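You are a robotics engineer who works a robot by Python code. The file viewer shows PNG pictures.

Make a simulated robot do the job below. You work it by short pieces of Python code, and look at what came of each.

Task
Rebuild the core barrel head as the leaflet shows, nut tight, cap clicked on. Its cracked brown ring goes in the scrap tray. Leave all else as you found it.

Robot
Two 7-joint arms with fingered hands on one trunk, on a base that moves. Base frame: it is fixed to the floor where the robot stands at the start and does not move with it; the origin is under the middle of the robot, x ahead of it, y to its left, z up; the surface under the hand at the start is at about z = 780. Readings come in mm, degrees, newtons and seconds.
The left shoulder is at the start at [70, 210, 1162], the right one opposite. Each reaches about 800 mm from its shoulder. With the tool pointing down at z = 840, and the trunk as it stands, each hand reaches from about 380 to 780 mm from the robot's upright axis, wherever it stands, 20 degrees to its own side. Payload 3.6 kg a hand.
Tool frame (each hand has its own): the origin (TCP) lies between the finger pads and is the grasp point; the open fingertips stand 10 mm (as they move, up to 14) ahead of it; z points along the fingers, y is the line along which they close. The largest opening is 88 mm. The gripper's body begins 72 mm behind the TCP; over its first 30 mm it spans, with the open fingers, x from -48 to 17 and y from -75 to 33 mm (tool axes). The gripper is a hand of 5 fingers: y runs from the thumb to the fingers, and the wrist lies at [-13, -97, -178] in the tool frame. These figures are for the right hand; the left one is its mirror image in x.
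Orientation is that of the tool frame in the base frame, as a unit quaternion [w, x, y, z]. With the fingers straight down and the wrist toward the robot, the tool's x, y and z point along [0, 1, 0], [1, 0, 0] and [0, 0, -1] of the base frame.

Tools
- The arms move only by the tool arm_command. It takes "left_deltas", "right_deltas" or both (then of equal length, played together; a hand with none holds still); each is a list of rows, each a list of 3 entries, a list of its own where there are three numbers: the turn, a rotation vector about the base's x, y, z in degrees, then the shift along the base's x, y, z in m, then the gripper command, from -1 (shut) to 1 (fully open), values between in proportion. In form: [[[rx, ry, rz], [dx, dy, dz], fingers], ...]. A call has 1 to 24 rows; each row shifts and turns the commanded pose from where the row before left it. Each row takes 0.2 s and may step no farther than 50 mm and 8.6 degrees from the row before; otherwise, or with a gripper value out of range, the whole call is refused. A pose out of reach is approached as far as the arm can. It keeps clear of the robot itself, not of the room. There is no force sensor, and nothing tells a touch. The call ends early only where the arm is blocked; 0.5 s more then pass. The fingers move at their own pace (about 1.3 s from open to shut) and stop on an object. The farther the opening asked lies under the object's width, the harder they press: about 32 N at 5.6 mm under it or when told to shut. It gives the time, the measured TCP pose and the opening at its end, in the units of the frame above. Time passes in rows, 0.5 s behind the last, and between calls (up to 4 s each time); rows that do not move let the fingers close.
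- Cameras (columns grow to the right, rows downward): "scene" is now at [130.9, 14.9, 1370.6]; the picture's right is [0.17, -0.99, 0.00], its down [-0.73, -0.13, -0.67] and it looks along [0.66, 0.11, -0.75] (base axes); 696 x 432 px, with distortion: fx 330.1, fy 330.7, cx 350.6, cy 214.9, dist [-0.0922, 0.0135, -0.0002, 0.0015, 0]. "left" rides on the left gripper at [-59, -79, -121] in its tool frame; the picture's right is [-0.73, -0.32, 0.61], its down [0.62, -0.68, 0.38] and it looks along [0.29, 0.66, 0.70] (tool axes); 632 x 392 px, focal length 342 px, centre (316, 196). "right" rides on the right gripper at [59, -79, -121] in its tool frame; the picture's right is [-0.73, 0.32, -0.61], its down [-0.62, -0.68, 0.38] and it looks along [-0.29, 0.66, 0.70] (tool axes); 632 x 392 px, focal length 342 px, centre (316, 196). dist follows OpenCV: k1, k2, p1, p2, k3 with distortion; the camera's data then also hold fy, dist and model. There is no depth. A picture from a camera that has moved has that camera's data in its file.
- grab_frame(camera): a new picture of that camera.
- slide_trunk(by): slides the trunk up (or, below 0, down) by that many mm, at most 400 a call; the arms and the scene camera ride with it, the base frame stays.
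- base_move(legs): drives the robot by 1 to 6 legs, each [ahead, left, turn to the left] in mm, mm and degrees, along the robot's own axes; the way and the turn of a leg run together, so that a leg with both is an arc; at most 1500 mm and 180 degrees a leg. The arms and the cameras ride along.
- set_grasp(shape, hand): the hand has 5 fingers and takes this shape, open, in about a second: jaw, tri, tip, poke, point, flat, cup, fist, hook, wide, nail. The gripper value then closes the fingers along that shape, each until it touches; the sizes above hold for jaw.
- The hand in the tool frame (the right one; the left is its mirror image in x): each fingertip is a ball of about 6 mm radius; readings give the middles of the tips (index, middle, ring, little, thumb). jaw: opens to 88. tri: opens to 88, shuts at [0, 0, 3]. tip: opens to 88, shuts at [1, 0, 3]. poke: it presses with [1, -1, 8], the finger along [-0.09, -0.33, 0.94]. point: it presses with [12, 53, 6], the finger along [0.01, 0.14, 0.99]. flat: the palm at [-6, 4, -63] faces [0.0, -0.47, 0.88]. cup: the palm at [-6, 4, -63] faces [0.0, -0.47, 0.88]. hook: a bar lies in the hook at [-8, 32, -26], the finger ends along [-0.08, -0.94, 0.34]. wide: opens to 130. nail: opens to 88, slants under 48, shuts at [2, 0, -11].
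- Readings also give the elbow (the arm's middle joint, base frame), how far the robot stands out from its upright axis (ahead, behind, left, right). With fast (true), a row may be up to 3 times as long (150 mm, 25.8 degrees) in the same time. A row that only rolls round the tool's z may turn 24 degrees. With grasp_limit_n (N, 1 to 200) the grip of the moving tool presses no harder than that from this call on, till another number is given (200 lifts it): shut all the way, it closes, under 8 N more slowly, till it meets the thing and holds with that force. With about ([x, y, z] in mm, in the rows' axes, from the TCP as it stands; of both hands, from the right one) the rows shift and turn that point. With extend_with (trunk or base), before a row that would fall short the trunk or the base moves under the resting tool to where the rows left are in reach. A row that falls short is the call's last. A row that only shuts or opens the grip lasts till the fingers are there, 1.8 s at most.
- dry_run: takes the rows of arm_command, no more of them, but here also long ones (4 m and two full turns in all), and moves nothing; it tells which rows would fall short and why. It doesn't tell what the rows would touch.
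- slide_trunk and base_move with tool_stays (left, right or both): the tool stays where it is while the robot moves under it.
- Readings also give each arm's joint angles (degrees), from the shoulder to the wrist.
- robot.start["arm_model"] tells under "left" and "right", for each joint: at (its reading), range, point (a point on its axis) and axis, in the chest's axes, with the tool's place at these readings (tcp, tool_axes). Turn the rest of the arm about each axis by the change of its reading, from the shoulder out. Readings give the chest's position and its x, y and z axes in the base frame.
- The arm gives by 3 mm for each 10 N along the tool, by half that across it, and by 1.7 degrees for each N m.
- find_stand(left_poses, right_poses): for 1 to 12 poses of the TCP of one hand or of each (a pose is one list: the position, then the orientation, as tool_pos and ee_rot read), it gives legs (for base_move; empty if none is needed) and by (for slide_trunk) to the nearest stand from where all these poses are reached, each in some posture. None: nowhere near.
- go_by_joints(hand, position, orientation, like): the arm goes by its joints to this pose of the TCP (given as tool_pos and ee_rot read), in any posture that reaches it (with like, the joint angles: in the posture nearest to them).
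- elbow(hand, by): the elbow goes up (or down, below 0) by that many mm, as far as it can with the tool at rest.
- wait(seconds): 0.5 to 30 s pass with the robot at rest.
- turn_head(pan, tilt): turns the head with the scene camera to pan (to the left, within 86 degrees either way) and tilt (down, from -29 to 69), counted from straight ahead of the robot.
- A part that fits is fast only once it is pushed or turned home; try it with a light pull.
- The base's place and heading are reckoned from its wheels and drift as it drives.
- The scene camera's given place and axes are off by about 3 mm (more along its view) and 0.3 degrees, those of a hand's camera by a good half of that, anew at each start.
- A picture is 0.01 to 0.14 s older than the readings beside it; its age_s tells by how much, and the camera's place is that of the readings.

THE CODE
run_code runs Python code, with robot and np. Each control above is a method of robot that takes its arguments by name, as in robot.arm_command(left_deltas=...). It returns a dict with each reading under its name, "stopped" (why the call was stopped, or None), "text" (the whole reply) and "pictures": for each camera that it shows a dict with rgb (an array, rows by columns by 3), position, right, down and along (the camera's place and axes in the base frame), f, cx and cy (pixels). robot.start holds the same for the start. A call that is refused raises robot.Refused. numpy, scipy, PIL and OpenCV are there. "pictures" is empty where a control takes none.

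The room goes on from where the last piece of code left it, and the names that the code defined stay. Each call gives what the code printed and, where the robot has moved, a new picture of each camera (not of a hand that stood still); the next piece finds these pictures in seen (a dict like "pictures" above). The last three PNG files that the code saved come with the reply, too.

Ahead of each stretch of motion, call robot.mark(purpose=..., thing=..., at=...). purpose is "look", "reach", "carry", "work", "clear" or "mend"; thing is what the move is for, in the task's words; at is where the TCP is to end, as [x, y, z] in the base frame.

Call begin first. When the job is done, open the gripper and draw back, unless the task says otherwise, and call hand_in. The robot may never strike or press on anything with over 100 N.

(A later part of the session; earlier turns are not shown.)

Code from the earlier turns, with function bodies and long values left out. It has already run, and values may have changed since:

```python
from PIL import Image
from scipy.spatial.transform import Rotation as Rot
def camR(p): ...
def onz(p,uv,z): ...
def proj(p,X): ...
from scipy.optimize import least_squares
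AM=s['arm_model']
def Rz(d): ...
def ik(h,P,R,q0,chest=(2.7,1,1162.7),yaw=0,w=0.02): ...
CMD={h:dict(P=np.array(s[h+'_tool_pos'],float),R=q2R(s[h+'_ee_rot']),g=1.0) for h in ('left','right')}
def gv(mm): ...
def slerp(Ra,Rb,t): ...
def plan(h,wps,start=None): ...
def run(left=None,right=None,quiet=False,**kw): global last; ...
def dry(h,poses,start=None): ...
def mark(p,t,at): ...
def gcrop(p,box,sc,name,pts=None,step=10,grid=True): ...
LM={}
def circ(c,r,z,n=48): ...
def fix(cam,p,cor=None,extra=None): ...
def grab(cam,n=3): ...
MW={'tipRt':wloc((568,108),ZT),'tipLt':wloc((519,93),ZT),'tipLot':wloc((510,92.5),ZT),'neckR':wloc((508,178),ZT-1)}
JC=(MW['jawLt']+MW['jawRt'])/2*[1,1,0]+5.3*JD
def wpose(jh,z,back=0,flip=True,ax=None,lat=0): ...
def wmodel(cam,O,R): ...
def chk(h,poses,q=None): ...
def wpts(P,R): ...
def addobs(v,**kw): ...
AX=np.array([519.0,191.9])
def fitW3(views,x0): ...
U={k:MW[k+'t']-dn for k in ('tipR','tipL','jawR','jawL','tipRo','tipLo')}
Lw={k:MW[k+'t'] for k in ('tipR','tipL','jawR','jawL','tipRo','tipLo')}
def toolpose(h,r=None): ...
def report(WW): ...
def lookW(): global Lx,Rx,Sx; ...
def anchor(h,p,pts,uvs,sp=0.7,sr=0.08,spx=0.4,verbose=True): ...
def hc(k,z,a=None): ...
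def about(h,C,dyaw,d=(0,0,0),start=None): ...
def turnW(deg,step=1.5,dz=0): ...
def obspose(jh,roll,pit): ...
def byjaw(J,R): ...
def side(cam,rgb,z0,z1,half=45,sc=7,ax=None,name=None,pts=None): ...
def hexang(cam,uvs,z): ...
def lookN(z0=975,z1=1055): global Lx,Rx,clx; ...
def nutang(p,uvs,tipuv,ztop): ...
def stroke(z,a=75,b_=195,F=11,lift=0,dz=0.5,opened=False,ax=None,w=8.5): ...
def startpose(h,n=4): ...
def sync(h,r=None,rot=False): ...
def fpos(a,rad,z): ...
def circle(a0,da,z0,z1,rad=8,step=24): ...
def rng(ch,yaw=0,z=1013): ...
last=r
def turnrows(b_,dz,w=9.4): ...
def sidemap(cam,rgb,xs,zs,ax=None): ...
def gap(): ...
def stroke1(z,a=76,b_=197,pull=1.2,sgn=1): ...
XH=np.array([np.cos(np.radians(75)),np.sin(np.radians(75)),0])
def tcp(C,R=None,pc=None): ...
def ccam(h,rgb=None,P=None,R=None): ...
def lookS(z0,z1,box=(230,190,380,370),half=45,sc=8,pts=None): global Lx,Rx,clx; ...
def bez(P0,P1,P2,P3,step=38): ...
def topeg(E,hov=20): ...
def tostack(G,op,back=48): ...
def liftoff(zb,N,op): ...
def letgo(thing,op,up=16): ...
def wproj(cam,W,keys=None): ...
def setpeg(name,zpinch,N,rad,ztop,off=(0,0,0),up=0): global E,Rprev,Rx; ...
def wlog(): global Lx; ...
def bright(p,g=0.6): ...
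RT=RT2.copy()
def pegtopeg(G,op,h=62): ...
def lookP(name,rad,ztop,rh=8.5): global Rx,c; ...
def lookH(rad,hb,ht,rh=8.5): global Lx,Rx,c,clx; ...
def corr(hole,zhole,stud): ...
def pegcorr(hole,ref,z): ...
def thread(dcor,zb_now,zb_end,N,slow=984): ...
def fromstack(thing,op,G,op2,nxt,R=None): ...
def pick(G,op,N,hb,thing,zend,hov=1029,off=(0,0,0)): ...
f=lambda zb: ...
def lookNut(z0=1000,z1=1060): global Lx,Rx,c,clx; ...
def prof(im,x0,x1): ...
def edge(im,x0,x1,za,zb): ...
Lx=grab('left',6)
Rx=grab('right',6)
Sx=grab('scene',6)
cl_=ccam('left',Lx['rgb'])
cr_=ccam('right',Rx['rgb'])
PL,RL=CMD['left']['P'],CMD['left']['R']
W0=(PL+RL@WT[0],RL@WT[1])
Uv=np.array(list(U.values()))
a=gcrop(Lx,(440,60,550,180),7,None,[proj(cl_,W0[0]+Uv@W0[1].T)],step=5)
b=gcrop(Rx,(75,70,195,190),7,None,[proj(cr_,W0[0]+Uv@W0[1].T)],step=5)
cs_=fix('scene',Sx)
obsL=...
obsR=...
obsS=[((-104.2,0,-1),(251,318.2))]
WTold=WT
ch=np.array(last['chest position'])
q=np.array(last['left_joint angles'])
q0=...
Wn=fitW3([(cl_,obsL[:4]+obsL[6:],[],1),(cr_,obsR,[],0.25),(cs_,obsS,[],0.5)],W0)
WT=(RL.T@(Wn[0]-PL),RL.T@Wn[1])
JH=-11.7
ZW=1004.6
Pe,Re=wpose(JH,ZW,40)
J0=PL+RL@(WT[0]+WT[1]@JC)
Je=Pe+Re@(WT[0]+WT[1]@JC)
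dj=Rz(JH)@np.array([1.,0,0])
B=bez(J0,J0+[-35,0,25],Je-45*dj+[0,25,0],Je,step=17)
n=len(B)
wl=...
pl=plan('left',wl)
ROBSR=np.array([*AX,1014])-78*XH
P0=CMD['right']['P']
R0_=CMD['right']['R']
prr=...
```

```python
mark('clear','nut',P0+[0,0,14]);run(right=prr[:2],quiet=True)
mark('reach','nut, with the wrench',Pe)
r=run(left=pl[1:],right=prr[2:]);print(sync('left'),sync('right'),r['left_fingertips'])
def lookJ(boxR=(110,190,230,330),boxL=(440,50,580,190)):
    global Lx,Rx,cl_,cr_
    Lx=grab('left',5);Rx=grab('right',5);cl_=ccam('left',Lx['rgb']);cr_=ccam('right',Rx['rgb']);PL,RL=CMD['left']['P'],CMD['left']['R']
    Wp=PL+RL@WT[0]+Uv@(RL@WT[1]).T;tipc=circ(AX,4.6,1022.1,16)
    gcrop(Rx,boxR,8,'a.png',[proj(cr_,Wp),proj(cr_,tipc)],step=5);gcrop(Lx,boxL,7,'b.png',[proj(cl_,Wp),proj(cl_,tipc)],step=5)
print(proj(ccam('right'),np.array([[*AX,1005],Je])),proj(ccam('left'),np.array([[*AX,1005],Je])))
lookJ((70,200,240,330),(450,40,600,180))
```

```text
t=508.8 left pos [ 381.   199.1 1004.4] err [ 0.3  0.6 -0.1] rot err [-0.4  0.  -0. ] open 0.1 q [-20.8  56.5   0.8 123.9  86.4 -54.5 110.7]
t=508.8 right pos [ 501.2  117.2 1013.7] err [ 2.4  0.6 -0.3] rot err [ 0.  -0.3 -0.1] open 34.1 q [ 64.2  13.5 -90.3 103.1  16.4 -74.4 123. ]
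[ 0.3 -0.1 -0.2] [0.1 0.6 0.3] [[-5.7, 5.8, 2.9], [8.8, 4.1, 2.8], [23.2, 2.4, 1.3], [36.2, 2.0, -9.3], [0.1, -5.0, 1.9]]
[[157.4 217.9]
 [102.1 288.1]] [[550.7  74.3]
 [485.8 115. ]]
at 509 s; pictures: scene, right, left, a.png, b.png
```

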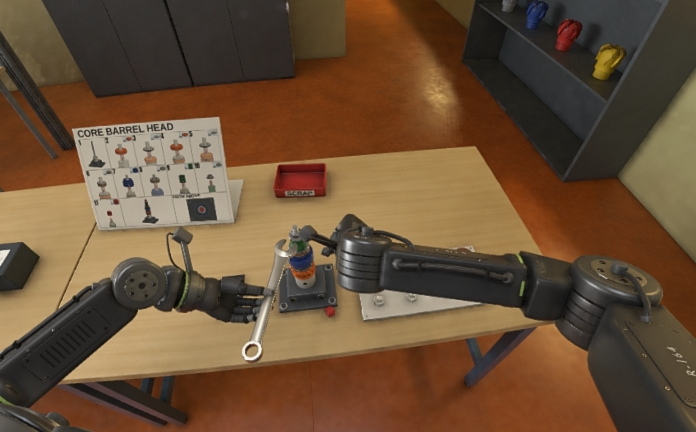

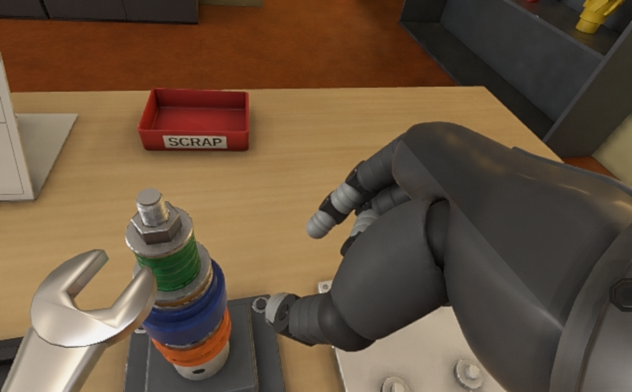

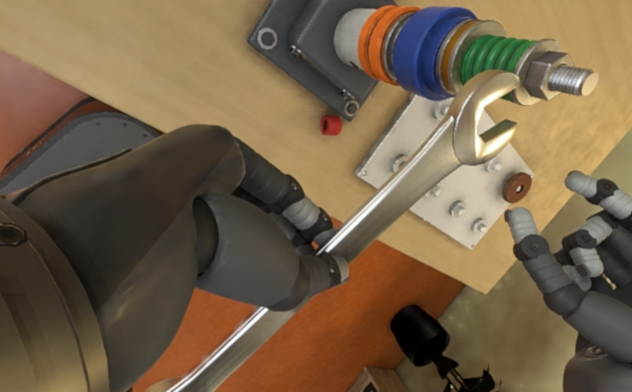

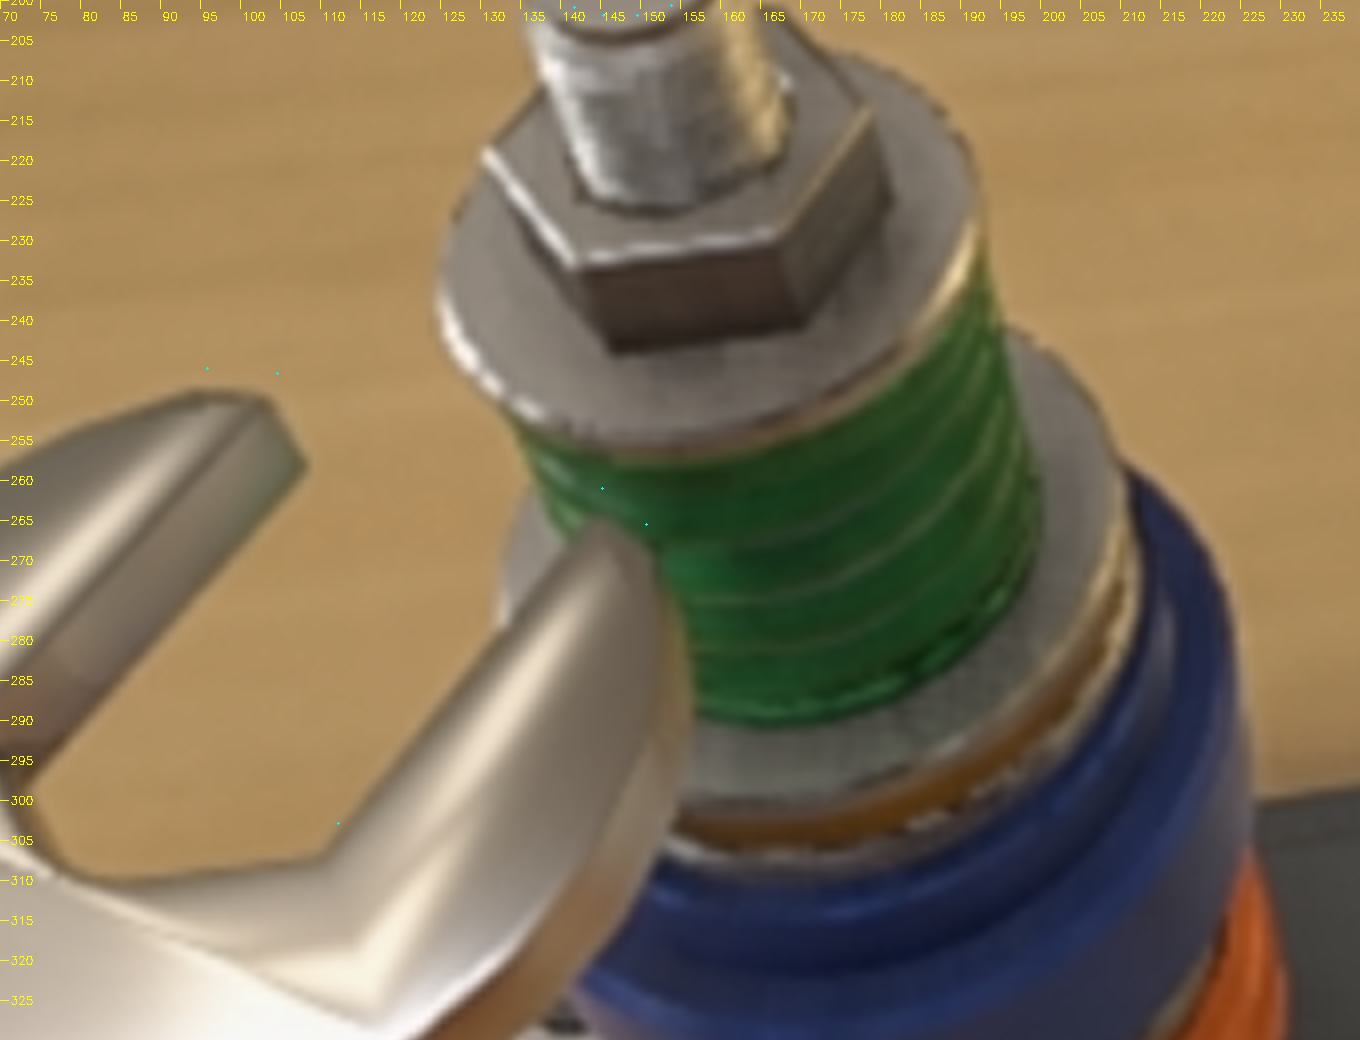

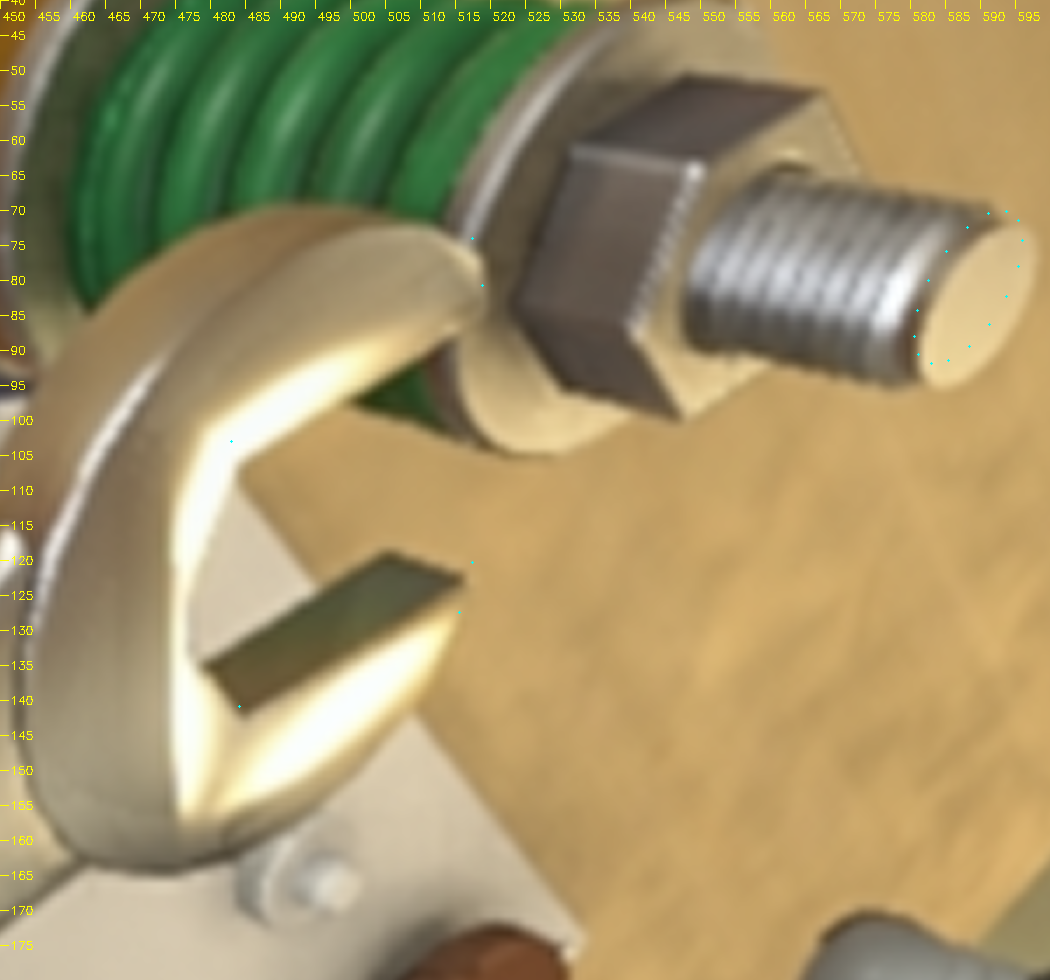

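```python
gcrop(Rx,(40,175,200,345),7,'a.png',step=5)
def pert(cam,x):
    q=dict(cam);R=camR(cam);q['position']=cam['position']+x[:3];q['right'],q['down'],q['along']=R@Rot.from_rotvec(np.radians(x[3:6])).as_matrix().T;return q
def bundle(nutL,nutR,wL,wR,hex0,extraS=None):
    PL,RL=CMD['left']['P'],CMD['left']['R'];W0=(PL+RL@WT[0],RL@WT[1])
    def N(o,hx):
        if o=='tip': return np.array([*AX,1022.1])
        a,z=o;a=np.radians(a+hx);return np.array([AX[0]+10.95*np.cos(a),AX[1]+10.95*np.sin(a),1007.9 if z=='t' else 998.4])
    def f(x):
        cl,cr=pert(cl_,x[:6]),pert(cr_,x[6:12]);hx=x[12];O=x[13:16];Rw=Rot.from_rotvec(np.radians(x[16:19])).as_matrix()@W0[1]
        out=[x[:3]/1.5,x[3:6]/0.25,x[6:9]/1.5,x[9:12]/0.25,(O-W0[0])/3,x[16:19]/5]
        for cam,nn,ww in ((cl,nutL,wL),(cr,nutR,wR)):
            if nn: out.append(((proj(cam,np.array([N(o,hx) for o,_ in nn]))-[u for _,u in nn])/0.5).ravel())
            if ww: out.append(((proj(cam,O+np.array([p for p,_ in ww])@Rw.T)-[u for _,u in ww])/0.7).ravel())
        return np.concatenate(out)
    r_=least_squares(f,np.r_[np.zeros(12),hex0,W0[0],0,0,0],loss='soft_l1',f_scale=2);x=r_.x
    print('cams',x[:12].round(1),'hex',round(x[12],1),'rms',np.sqrt(np.mean(r_.fun[18:]**2)).round(2),'max',np.abs(r_.fun[18:]).max().round(1))
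    Wn=(x[13:16],Rot.from_rotvec(np.radians(x[16:19])).as_matrix()@W0[1]);report(Wn);return Wn,x[12]
print([ (a,proj(cl_,np.array([hc(0,1007.9,48.3+a)]))[0].round(),proj(cr_,np.array([hc(0,1007.9,48.3+a)]))[0].round()) for a in range(0,360,60)])
```

```text
[(0, array([567.,  50.]), array([145., 201.])), (60, array([549.,  62.]), array([132., 217.])), (120, array([539.,  86.]), array([143., 231.])), (180, array([547.,  99.]), array([168., 228.])), (240, array([563.,  88.]), array([180., 212.])), (300, array([574.,  65.]), array([169., 199.]))]
at 509 s; pictures: a.png
```

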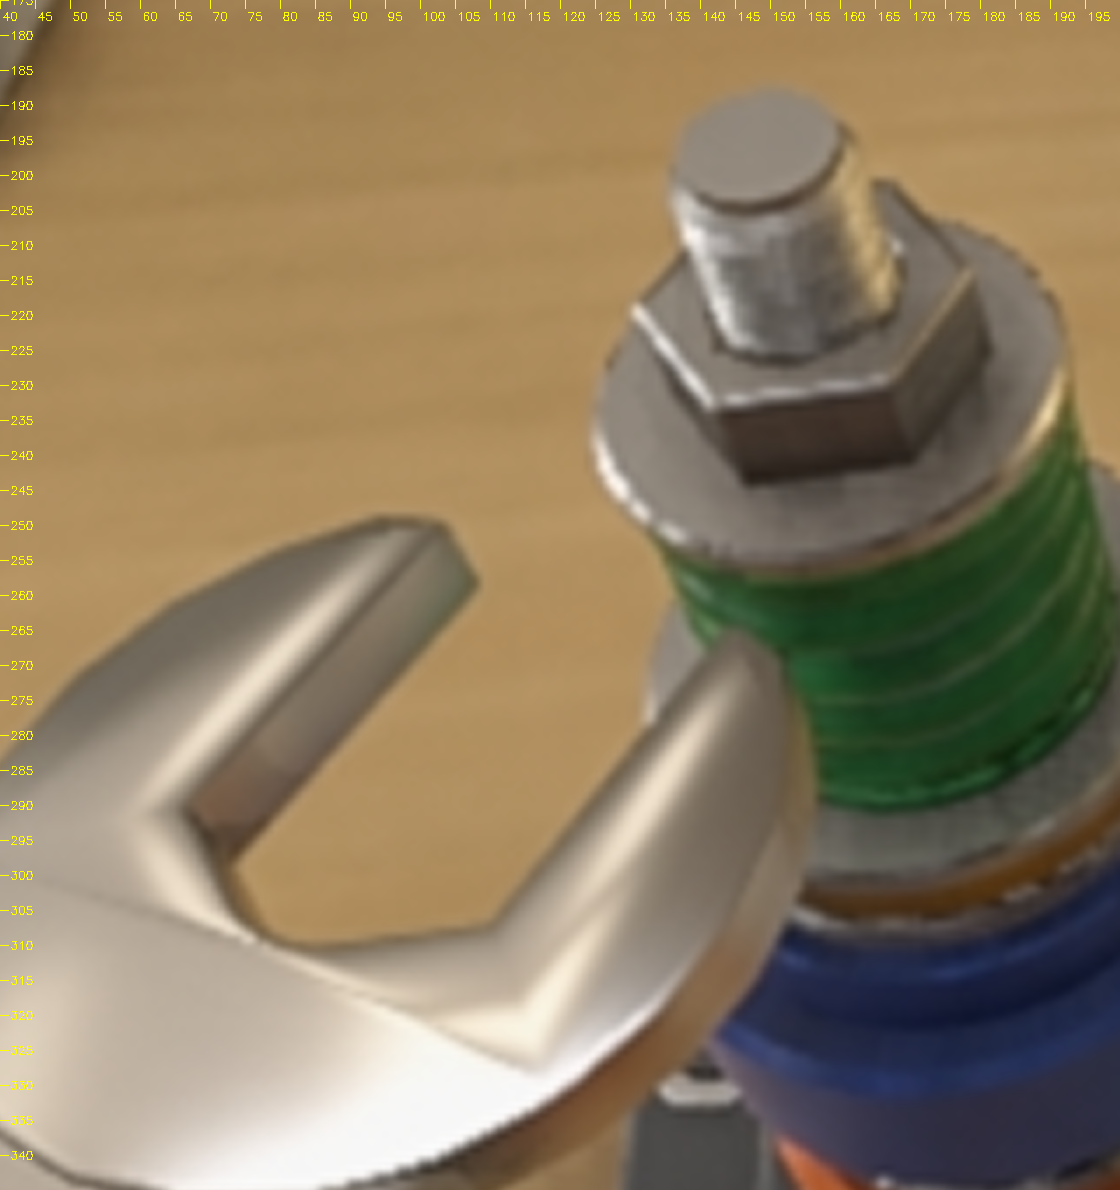

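```python
nutL=[('tip',(589.5,83.7)),((0,'t'),(567.5,53)),((60,'t'),(549.5,64)),((120,'t'),(540,86.5)),((180,'t'),(547.3,100.3)),((0,'b'),(548,50.5)),((60,'b'),(531.5,61.3)),((120,'b'),(523,83)),((180,'b'),(530.5,95))]
nutR=[('tip',(148.5,196)),((60,'t'),(130.3,218.7)),((120,'t'),(142.3,233)),((180,'t'),(167,229.5)),((240,'t'),(179,213.7)),((300,'t'),(167.3,200.7)),((120,'b'),(146,244.3)),((180,'b'),(170.5,241)),((240,'b'),(181.5,225))]
wL=[(U['tipR'],(518.5,84)),(U['jawR'],(483.5,106.5)),(U['tipL'],(516.5,123)),(Lw['tipL'],(505.5,118.5)),(U['jawL'],(484.8,142.5))]
wR=[(U['tipR'],(103.5,250)),(Lw['tipR'],(108.5,258.3)),(U['tipL'],(144.5,264.7)),(U['jawL'],(110.5,307.2)),(U['jawR'],(66,290.3)),(Lw['jawR'],(73.3,298.3))]
Wn,HEX=bundle(nutL,nutR,wL,wR,48.3)
```

```text
cams [-1.3  2.5  1.4  0.   0.2  0.   0.5  0.1  0.1 -0.1 -0.2  0. ] hex 48.8 rms 0.95 max 3.5
jaw centre [ 479.3  199.7 1004.4] heading -12.9 pitch -0.4 roll -0.5 axis ahead/left of jaw [40.4  1.3]
at 509 s; pictures: none, as the robot has not moved
```

```python
PL,RL=CMD['left']['P'],CMD['left']['R'];WT=(RL.T@(Wn[0]-PL),RL.T@Wn[1]);JH=HEX-60;ZW=1004.0
def wp(b,**k):
    P,R=wpose(JH,ZW,b);return dict(P=P,R=R,**k)
pl=plan('left',[wp(32,v=5),wp(18,v=3.5),wp(0,v=4.5)]);print(len(pl))
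mark('reach','nut, with the wrench',pl[-1][0])
r=run(left=pl);print(sync('left'),r['left_fingertips']);lookJ((70,175,230,305),(440,40,590,180))
```

```text
10
t=511.4 left pos [ 418.9  189.7 1002.3] err [-1.8  0.3 -1.1] rot err [-0.4  0.1 -0.1] open 0.1 q [ -8.1  53.1  -7.5 118.   84.1 -57.1 112.7]
[-0.1 -0.1 -0.2] [[-5.7, 5.8, 2.9], [8.8, 4.1, 2.8], [23.2, 2.4, 1.3], [36.2, 2.0, -9.3], [0.1, -5.0, 1.9]]
at 511 s; pictures: scene, left, a.png, b.png
```

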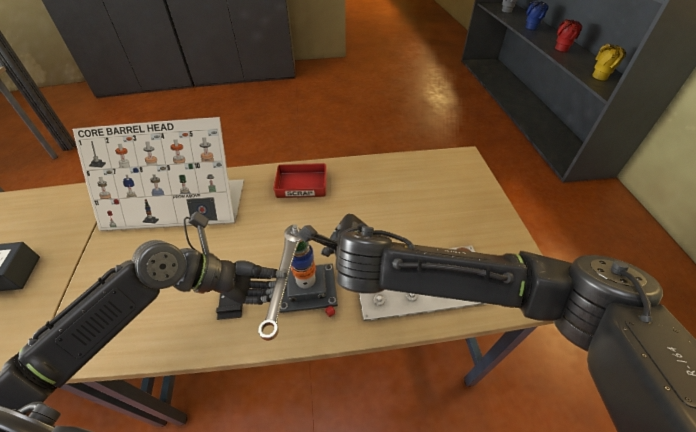

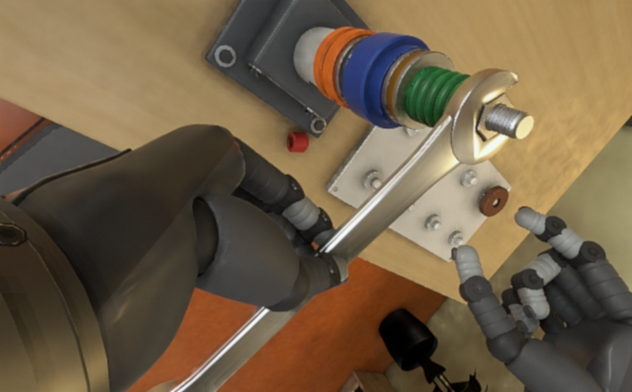

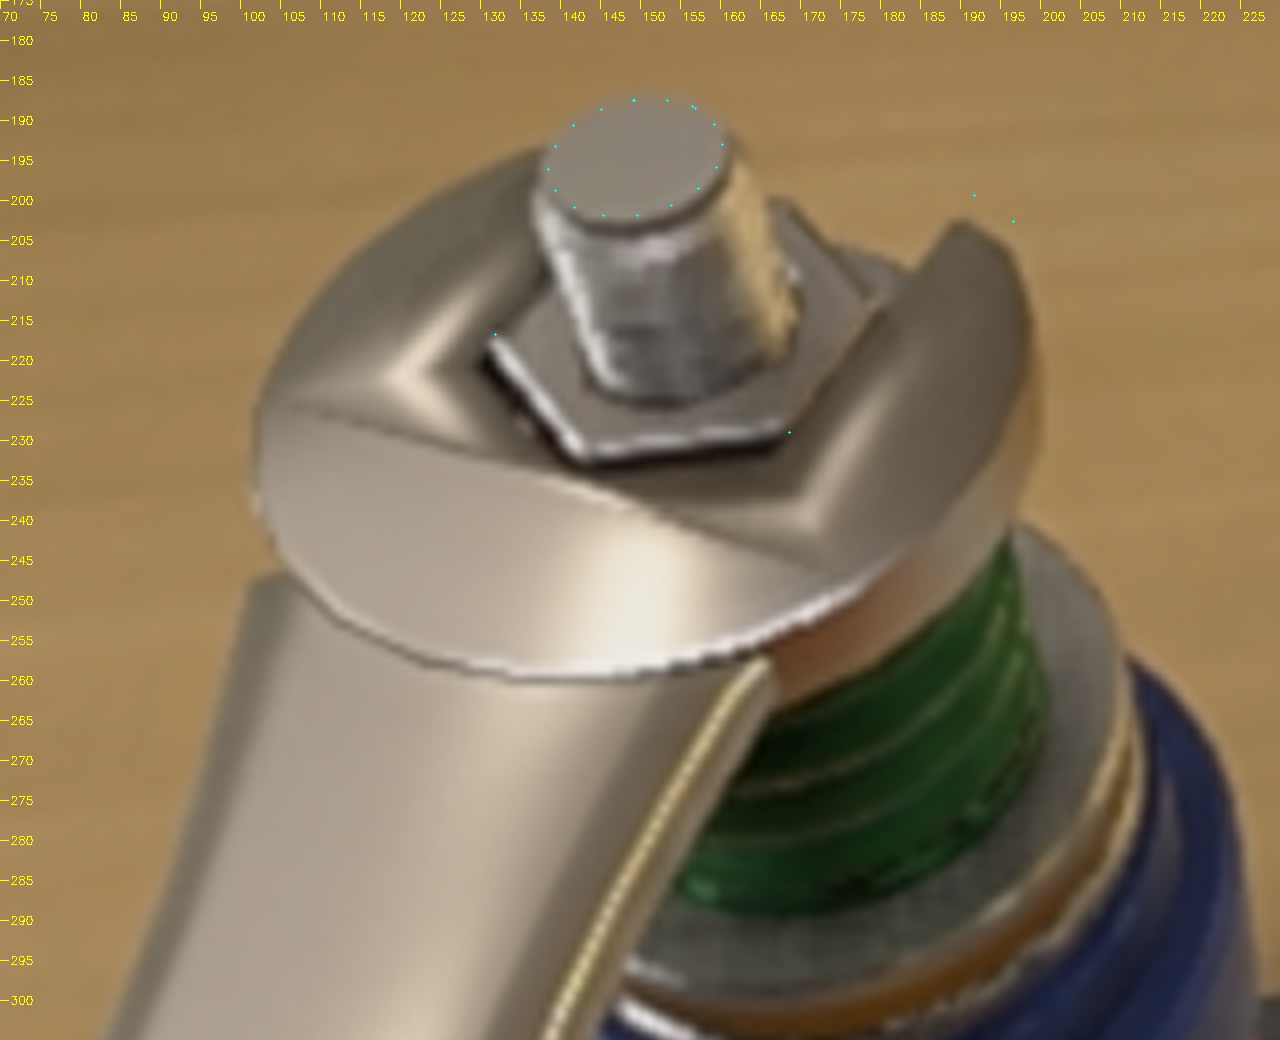

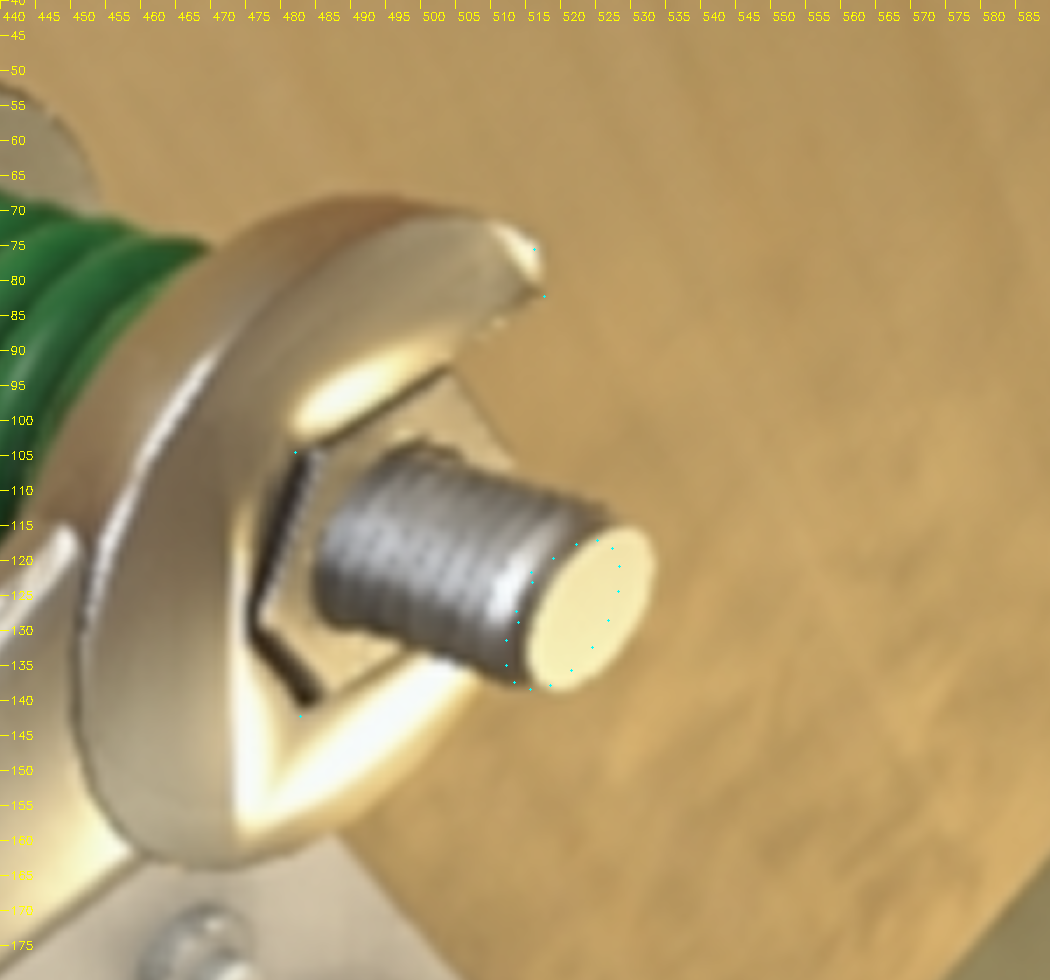

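```python
LJ0=Lx;RJ0=Rx
pl=turnW(-16,2.7);mark('work','nut, with the wrench',pl[-1][0])
r=run(left=pl,grasp_limit_n=12);print(sync('left'),r['left_fingertips'])
def lookT():
    global Lx,Rx,cl_,cr_
    Lx=grab('left',4);Rx=grab('right',5);cl_=ccam('left',Lx['rgb']);cr_=ccam('right',Rx['rgb'])
    gcrop(Rx,(95,175,215,275),10,'a.png',step=5)
    Image.fromarray(np.hstack([gcrop(p,(280,50,560,320),3,None,step=20) for p in (LJ0,Lx)])).save('b.png')
lookT()
```

```text
t=513.0 left pos [ 423.1  215.9 1002.7] err [-0.6 -0.6 -0.5] rot err [-0.4  0.1  0.1] open 0.0 q [  3.1  55.7 -13.3 104.9  99.2 -69.   91. ]
[-0.   0.2 -0.1] [[-3.0, 5.8, 2.8], [7.5, 4.1, 3.1], [23.8, 0.3, 1.5], [36.2, 2.0, -9.3], [0.1, -5.0, 1.9]]
at 513 s; pictures: scene, left, a.png, b.png
```

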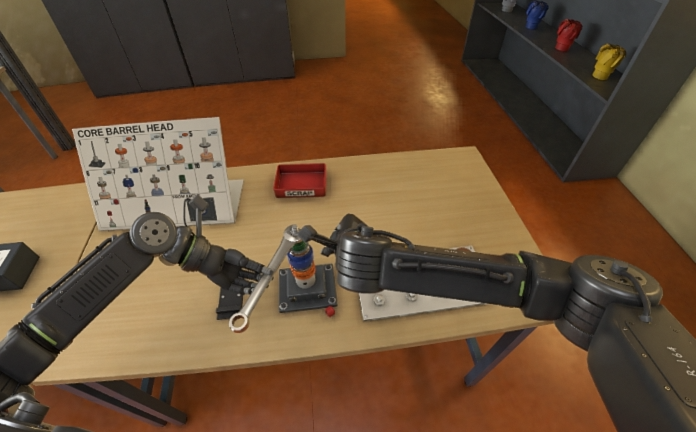

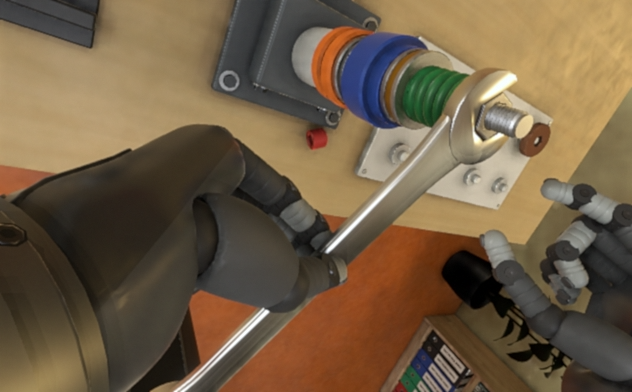

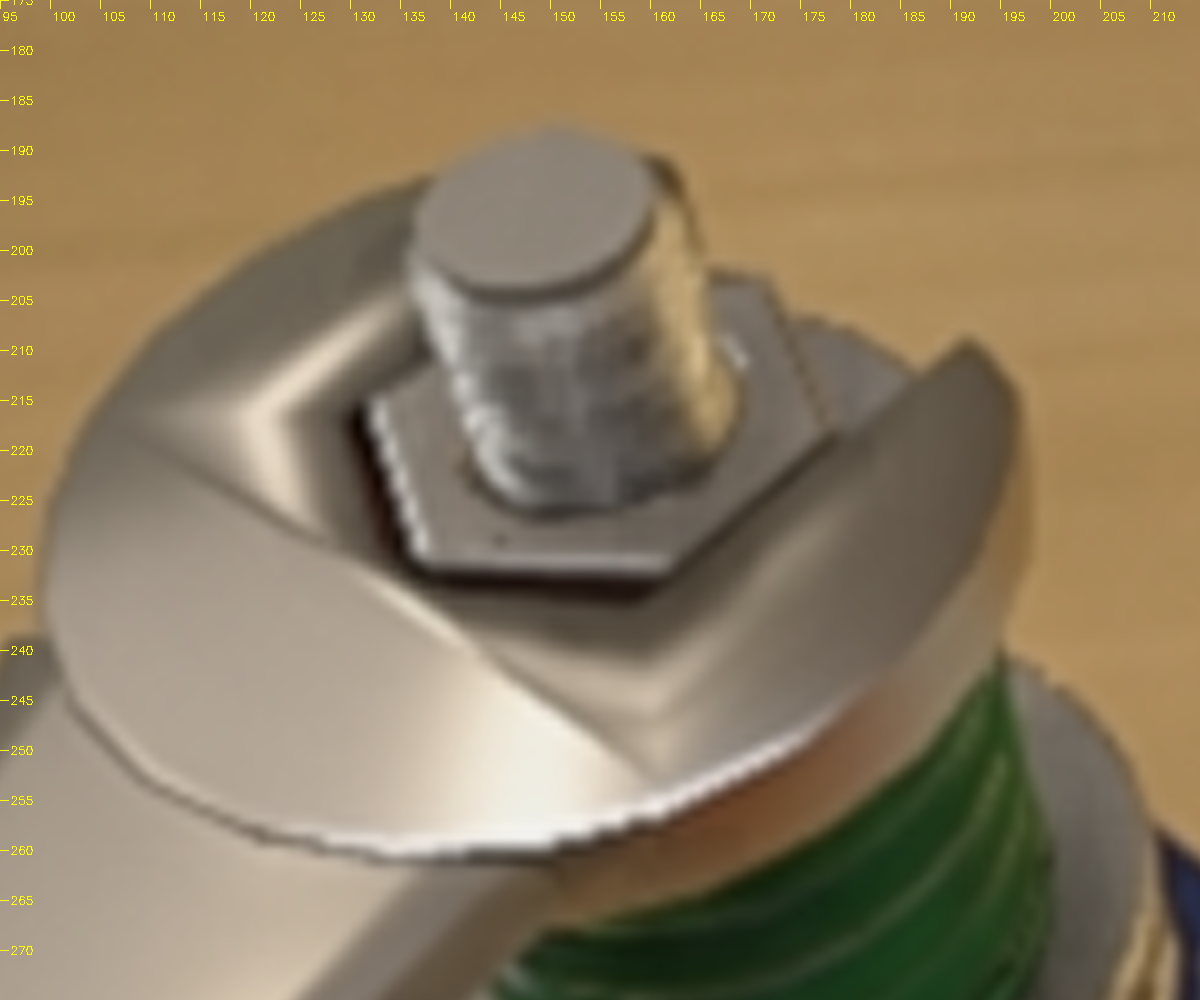

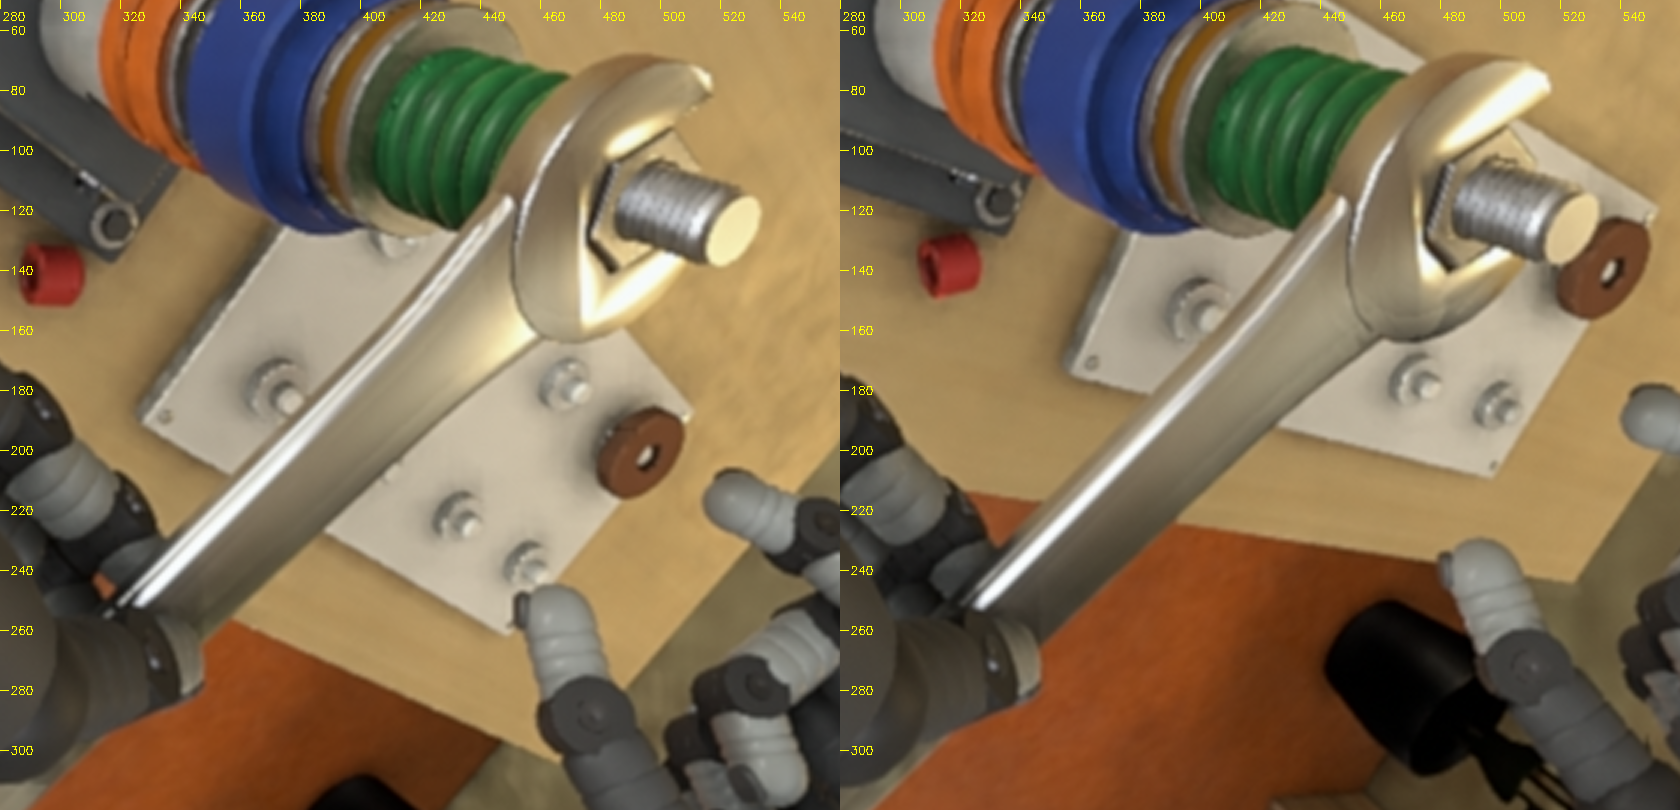

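```python
def hexR(uvs,tip):
    cam=cr_;d=np.array([*AX,1022.1])-onz(cam,tip,1022.1);X=np.array([onz(cam,u,1007.85) for u in uvs])+d
    # least squares rotation of the edges
    E_=np.diff(X,axis=0);a=np.degrees(np.arctan2(E_[:,1],E_[:,0]))%60;b=np.degrees(np.arctan2(X[:,1]-AX[1],X[:,0]-AX[0]))%60
    print('edges',a,'radial',b,'mean',round(a.mean(),1),round(b.mean(),1))
hexR([(130.3,218.7),(142.3,233),(167,229.5),(179,213.7),(167.3,200.7)],(148.5,196))
hexR([(131.5,215.3),(137.5,231.7),(162,232),(178.7,218.3),(171.8,203)],(148.5,196.3))
for a in (-14,-24,-30): d=dry('left',turnW(a,2.5))
```

```text
edges [50.1 50.  47.9 48.9] radial [49.2 50.4 48.9 46.3 48.7] mean 49.2 48.7
edges [36.5 38.1 32.8 35.9] radial [37.2 37.4 36.4 32.1 33.6] mean 35.8 35.4
every row is in reach
left fingertips at the last pose, as now bent (base frame): [[436.0, 235.0, 998.0], [425.0, 239.0, 997.0], [410.0, 245.0, 996.0], [403.0, 259.0, 993.0], [431.0, 237.0, 1008.0]]
every row is in reach
left fingertips at the last pose, as now bent (base frame): [[445.0, 249.0, 998.0], [435.0, 254.0, 997.0], [421.0, 263.0, 996.0], [416.0, 279.0, 993.0], [440.0, 252.0, 1008.0]]
every row is in reach
left fingertips at the last pose, as now bent (base frame): [[451.0, 256.0, 998.0], [442.0, 263.0, 997.0], [430.0, 273.0, 996.0], [426.0, 289.0, 993.0], [447.0, 260.0, 1008.0]]
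at 513 s; pictures: scene
```

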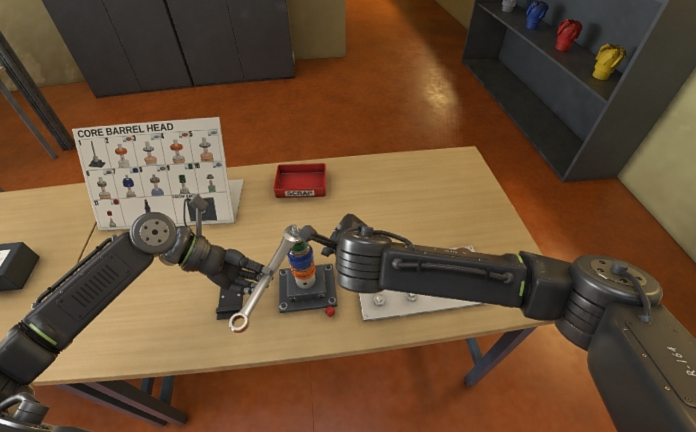

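```python
def stepW(deg,N=12):
    pl=turnW(deg,2.0);mark('work','nut, with the wrench',pl[-1][0])
    r=run(left=pl,grasp_limit_n=N);e=(np.array(r['left_tool_pos'])-CMD['left']['P'])@CMD['left']['R'];print('tool err',e,sync('left'),r['left_fingertips']);lookT()
stepW(-6)
```

```text
t=513.9 left pos [ 425.7  225.9 1002.7] err [-1.1 -0.6 -0.4] rot err [-0.7  0.2  0.1] open 0.0 q [ 10.5  57.5 -19.9  98.9 104.6 -73.   83.6]
tool err [1.  0.  0.8] [ 0.1 -0.1  0.1] [[-3.3, 5.5, 2.9], [7.5, 4.1, 3.1], [23.8, 0.3, 1.5], [36.2, 2.0, -9.3], [0.1, -5.0, 1.9]]
at 514 s; pictures: scene, left, a.png, b.png
```

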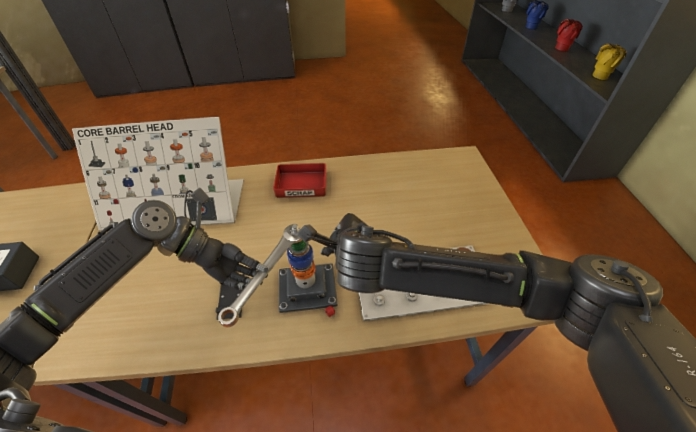

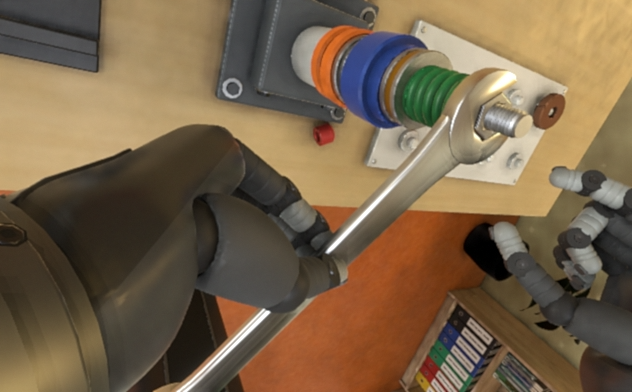

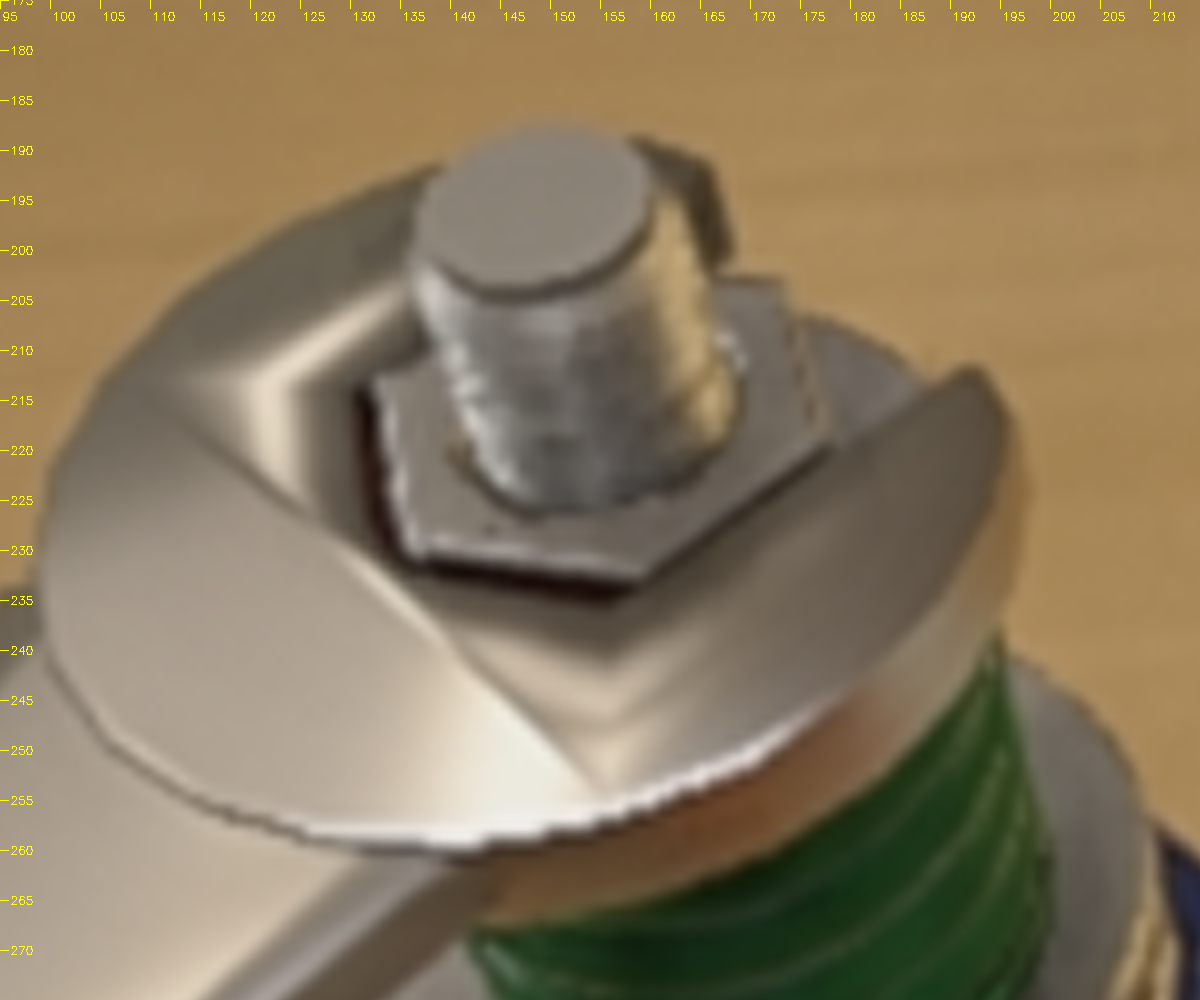

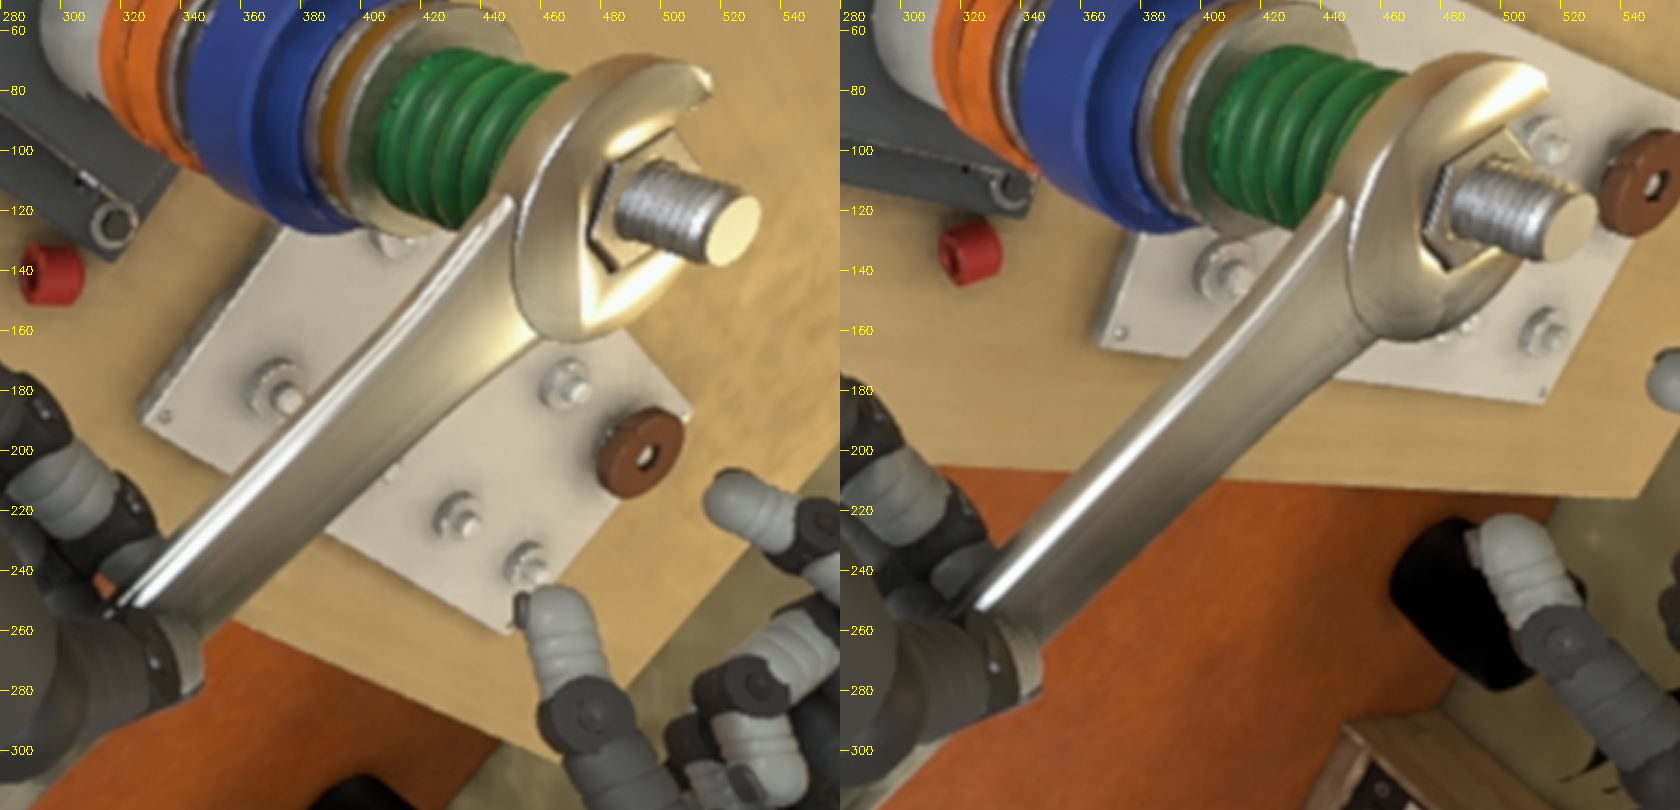

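```python
hexR([(132.3,213),(135.8,230.5),(159.2,232.8),(177.8,219.7),(173.3,203.3)],(148.5,196.3));stepW(-6)
```

```text
edges [30.6 31.8 27.6 29.7] radial [29.8 31.5 29.9 27.4 29.7] mean 29.9 29.7
t=515.1 left pos [ 429.2  234.5 1003.8] err [-1.8 -1.4  0.6] rot err [-0.4 -0.2 -0.1] open 0.1 q [ 18.3  58.3 -27.4  93.  108.2 -77.   76.5]
tool err [ 1.1 -1.1  1.8] [-0.  -0.2  0.1] [[-3.5, 6.1, 2.8], [7.5, 4.1, 3.1], [23.4, 2.7, 0.6], [36.2, 2.0, -9.3], [0.1, -5.0, 1.9]]
at 515 s; pictures: scene, left, a.png, b.png
```

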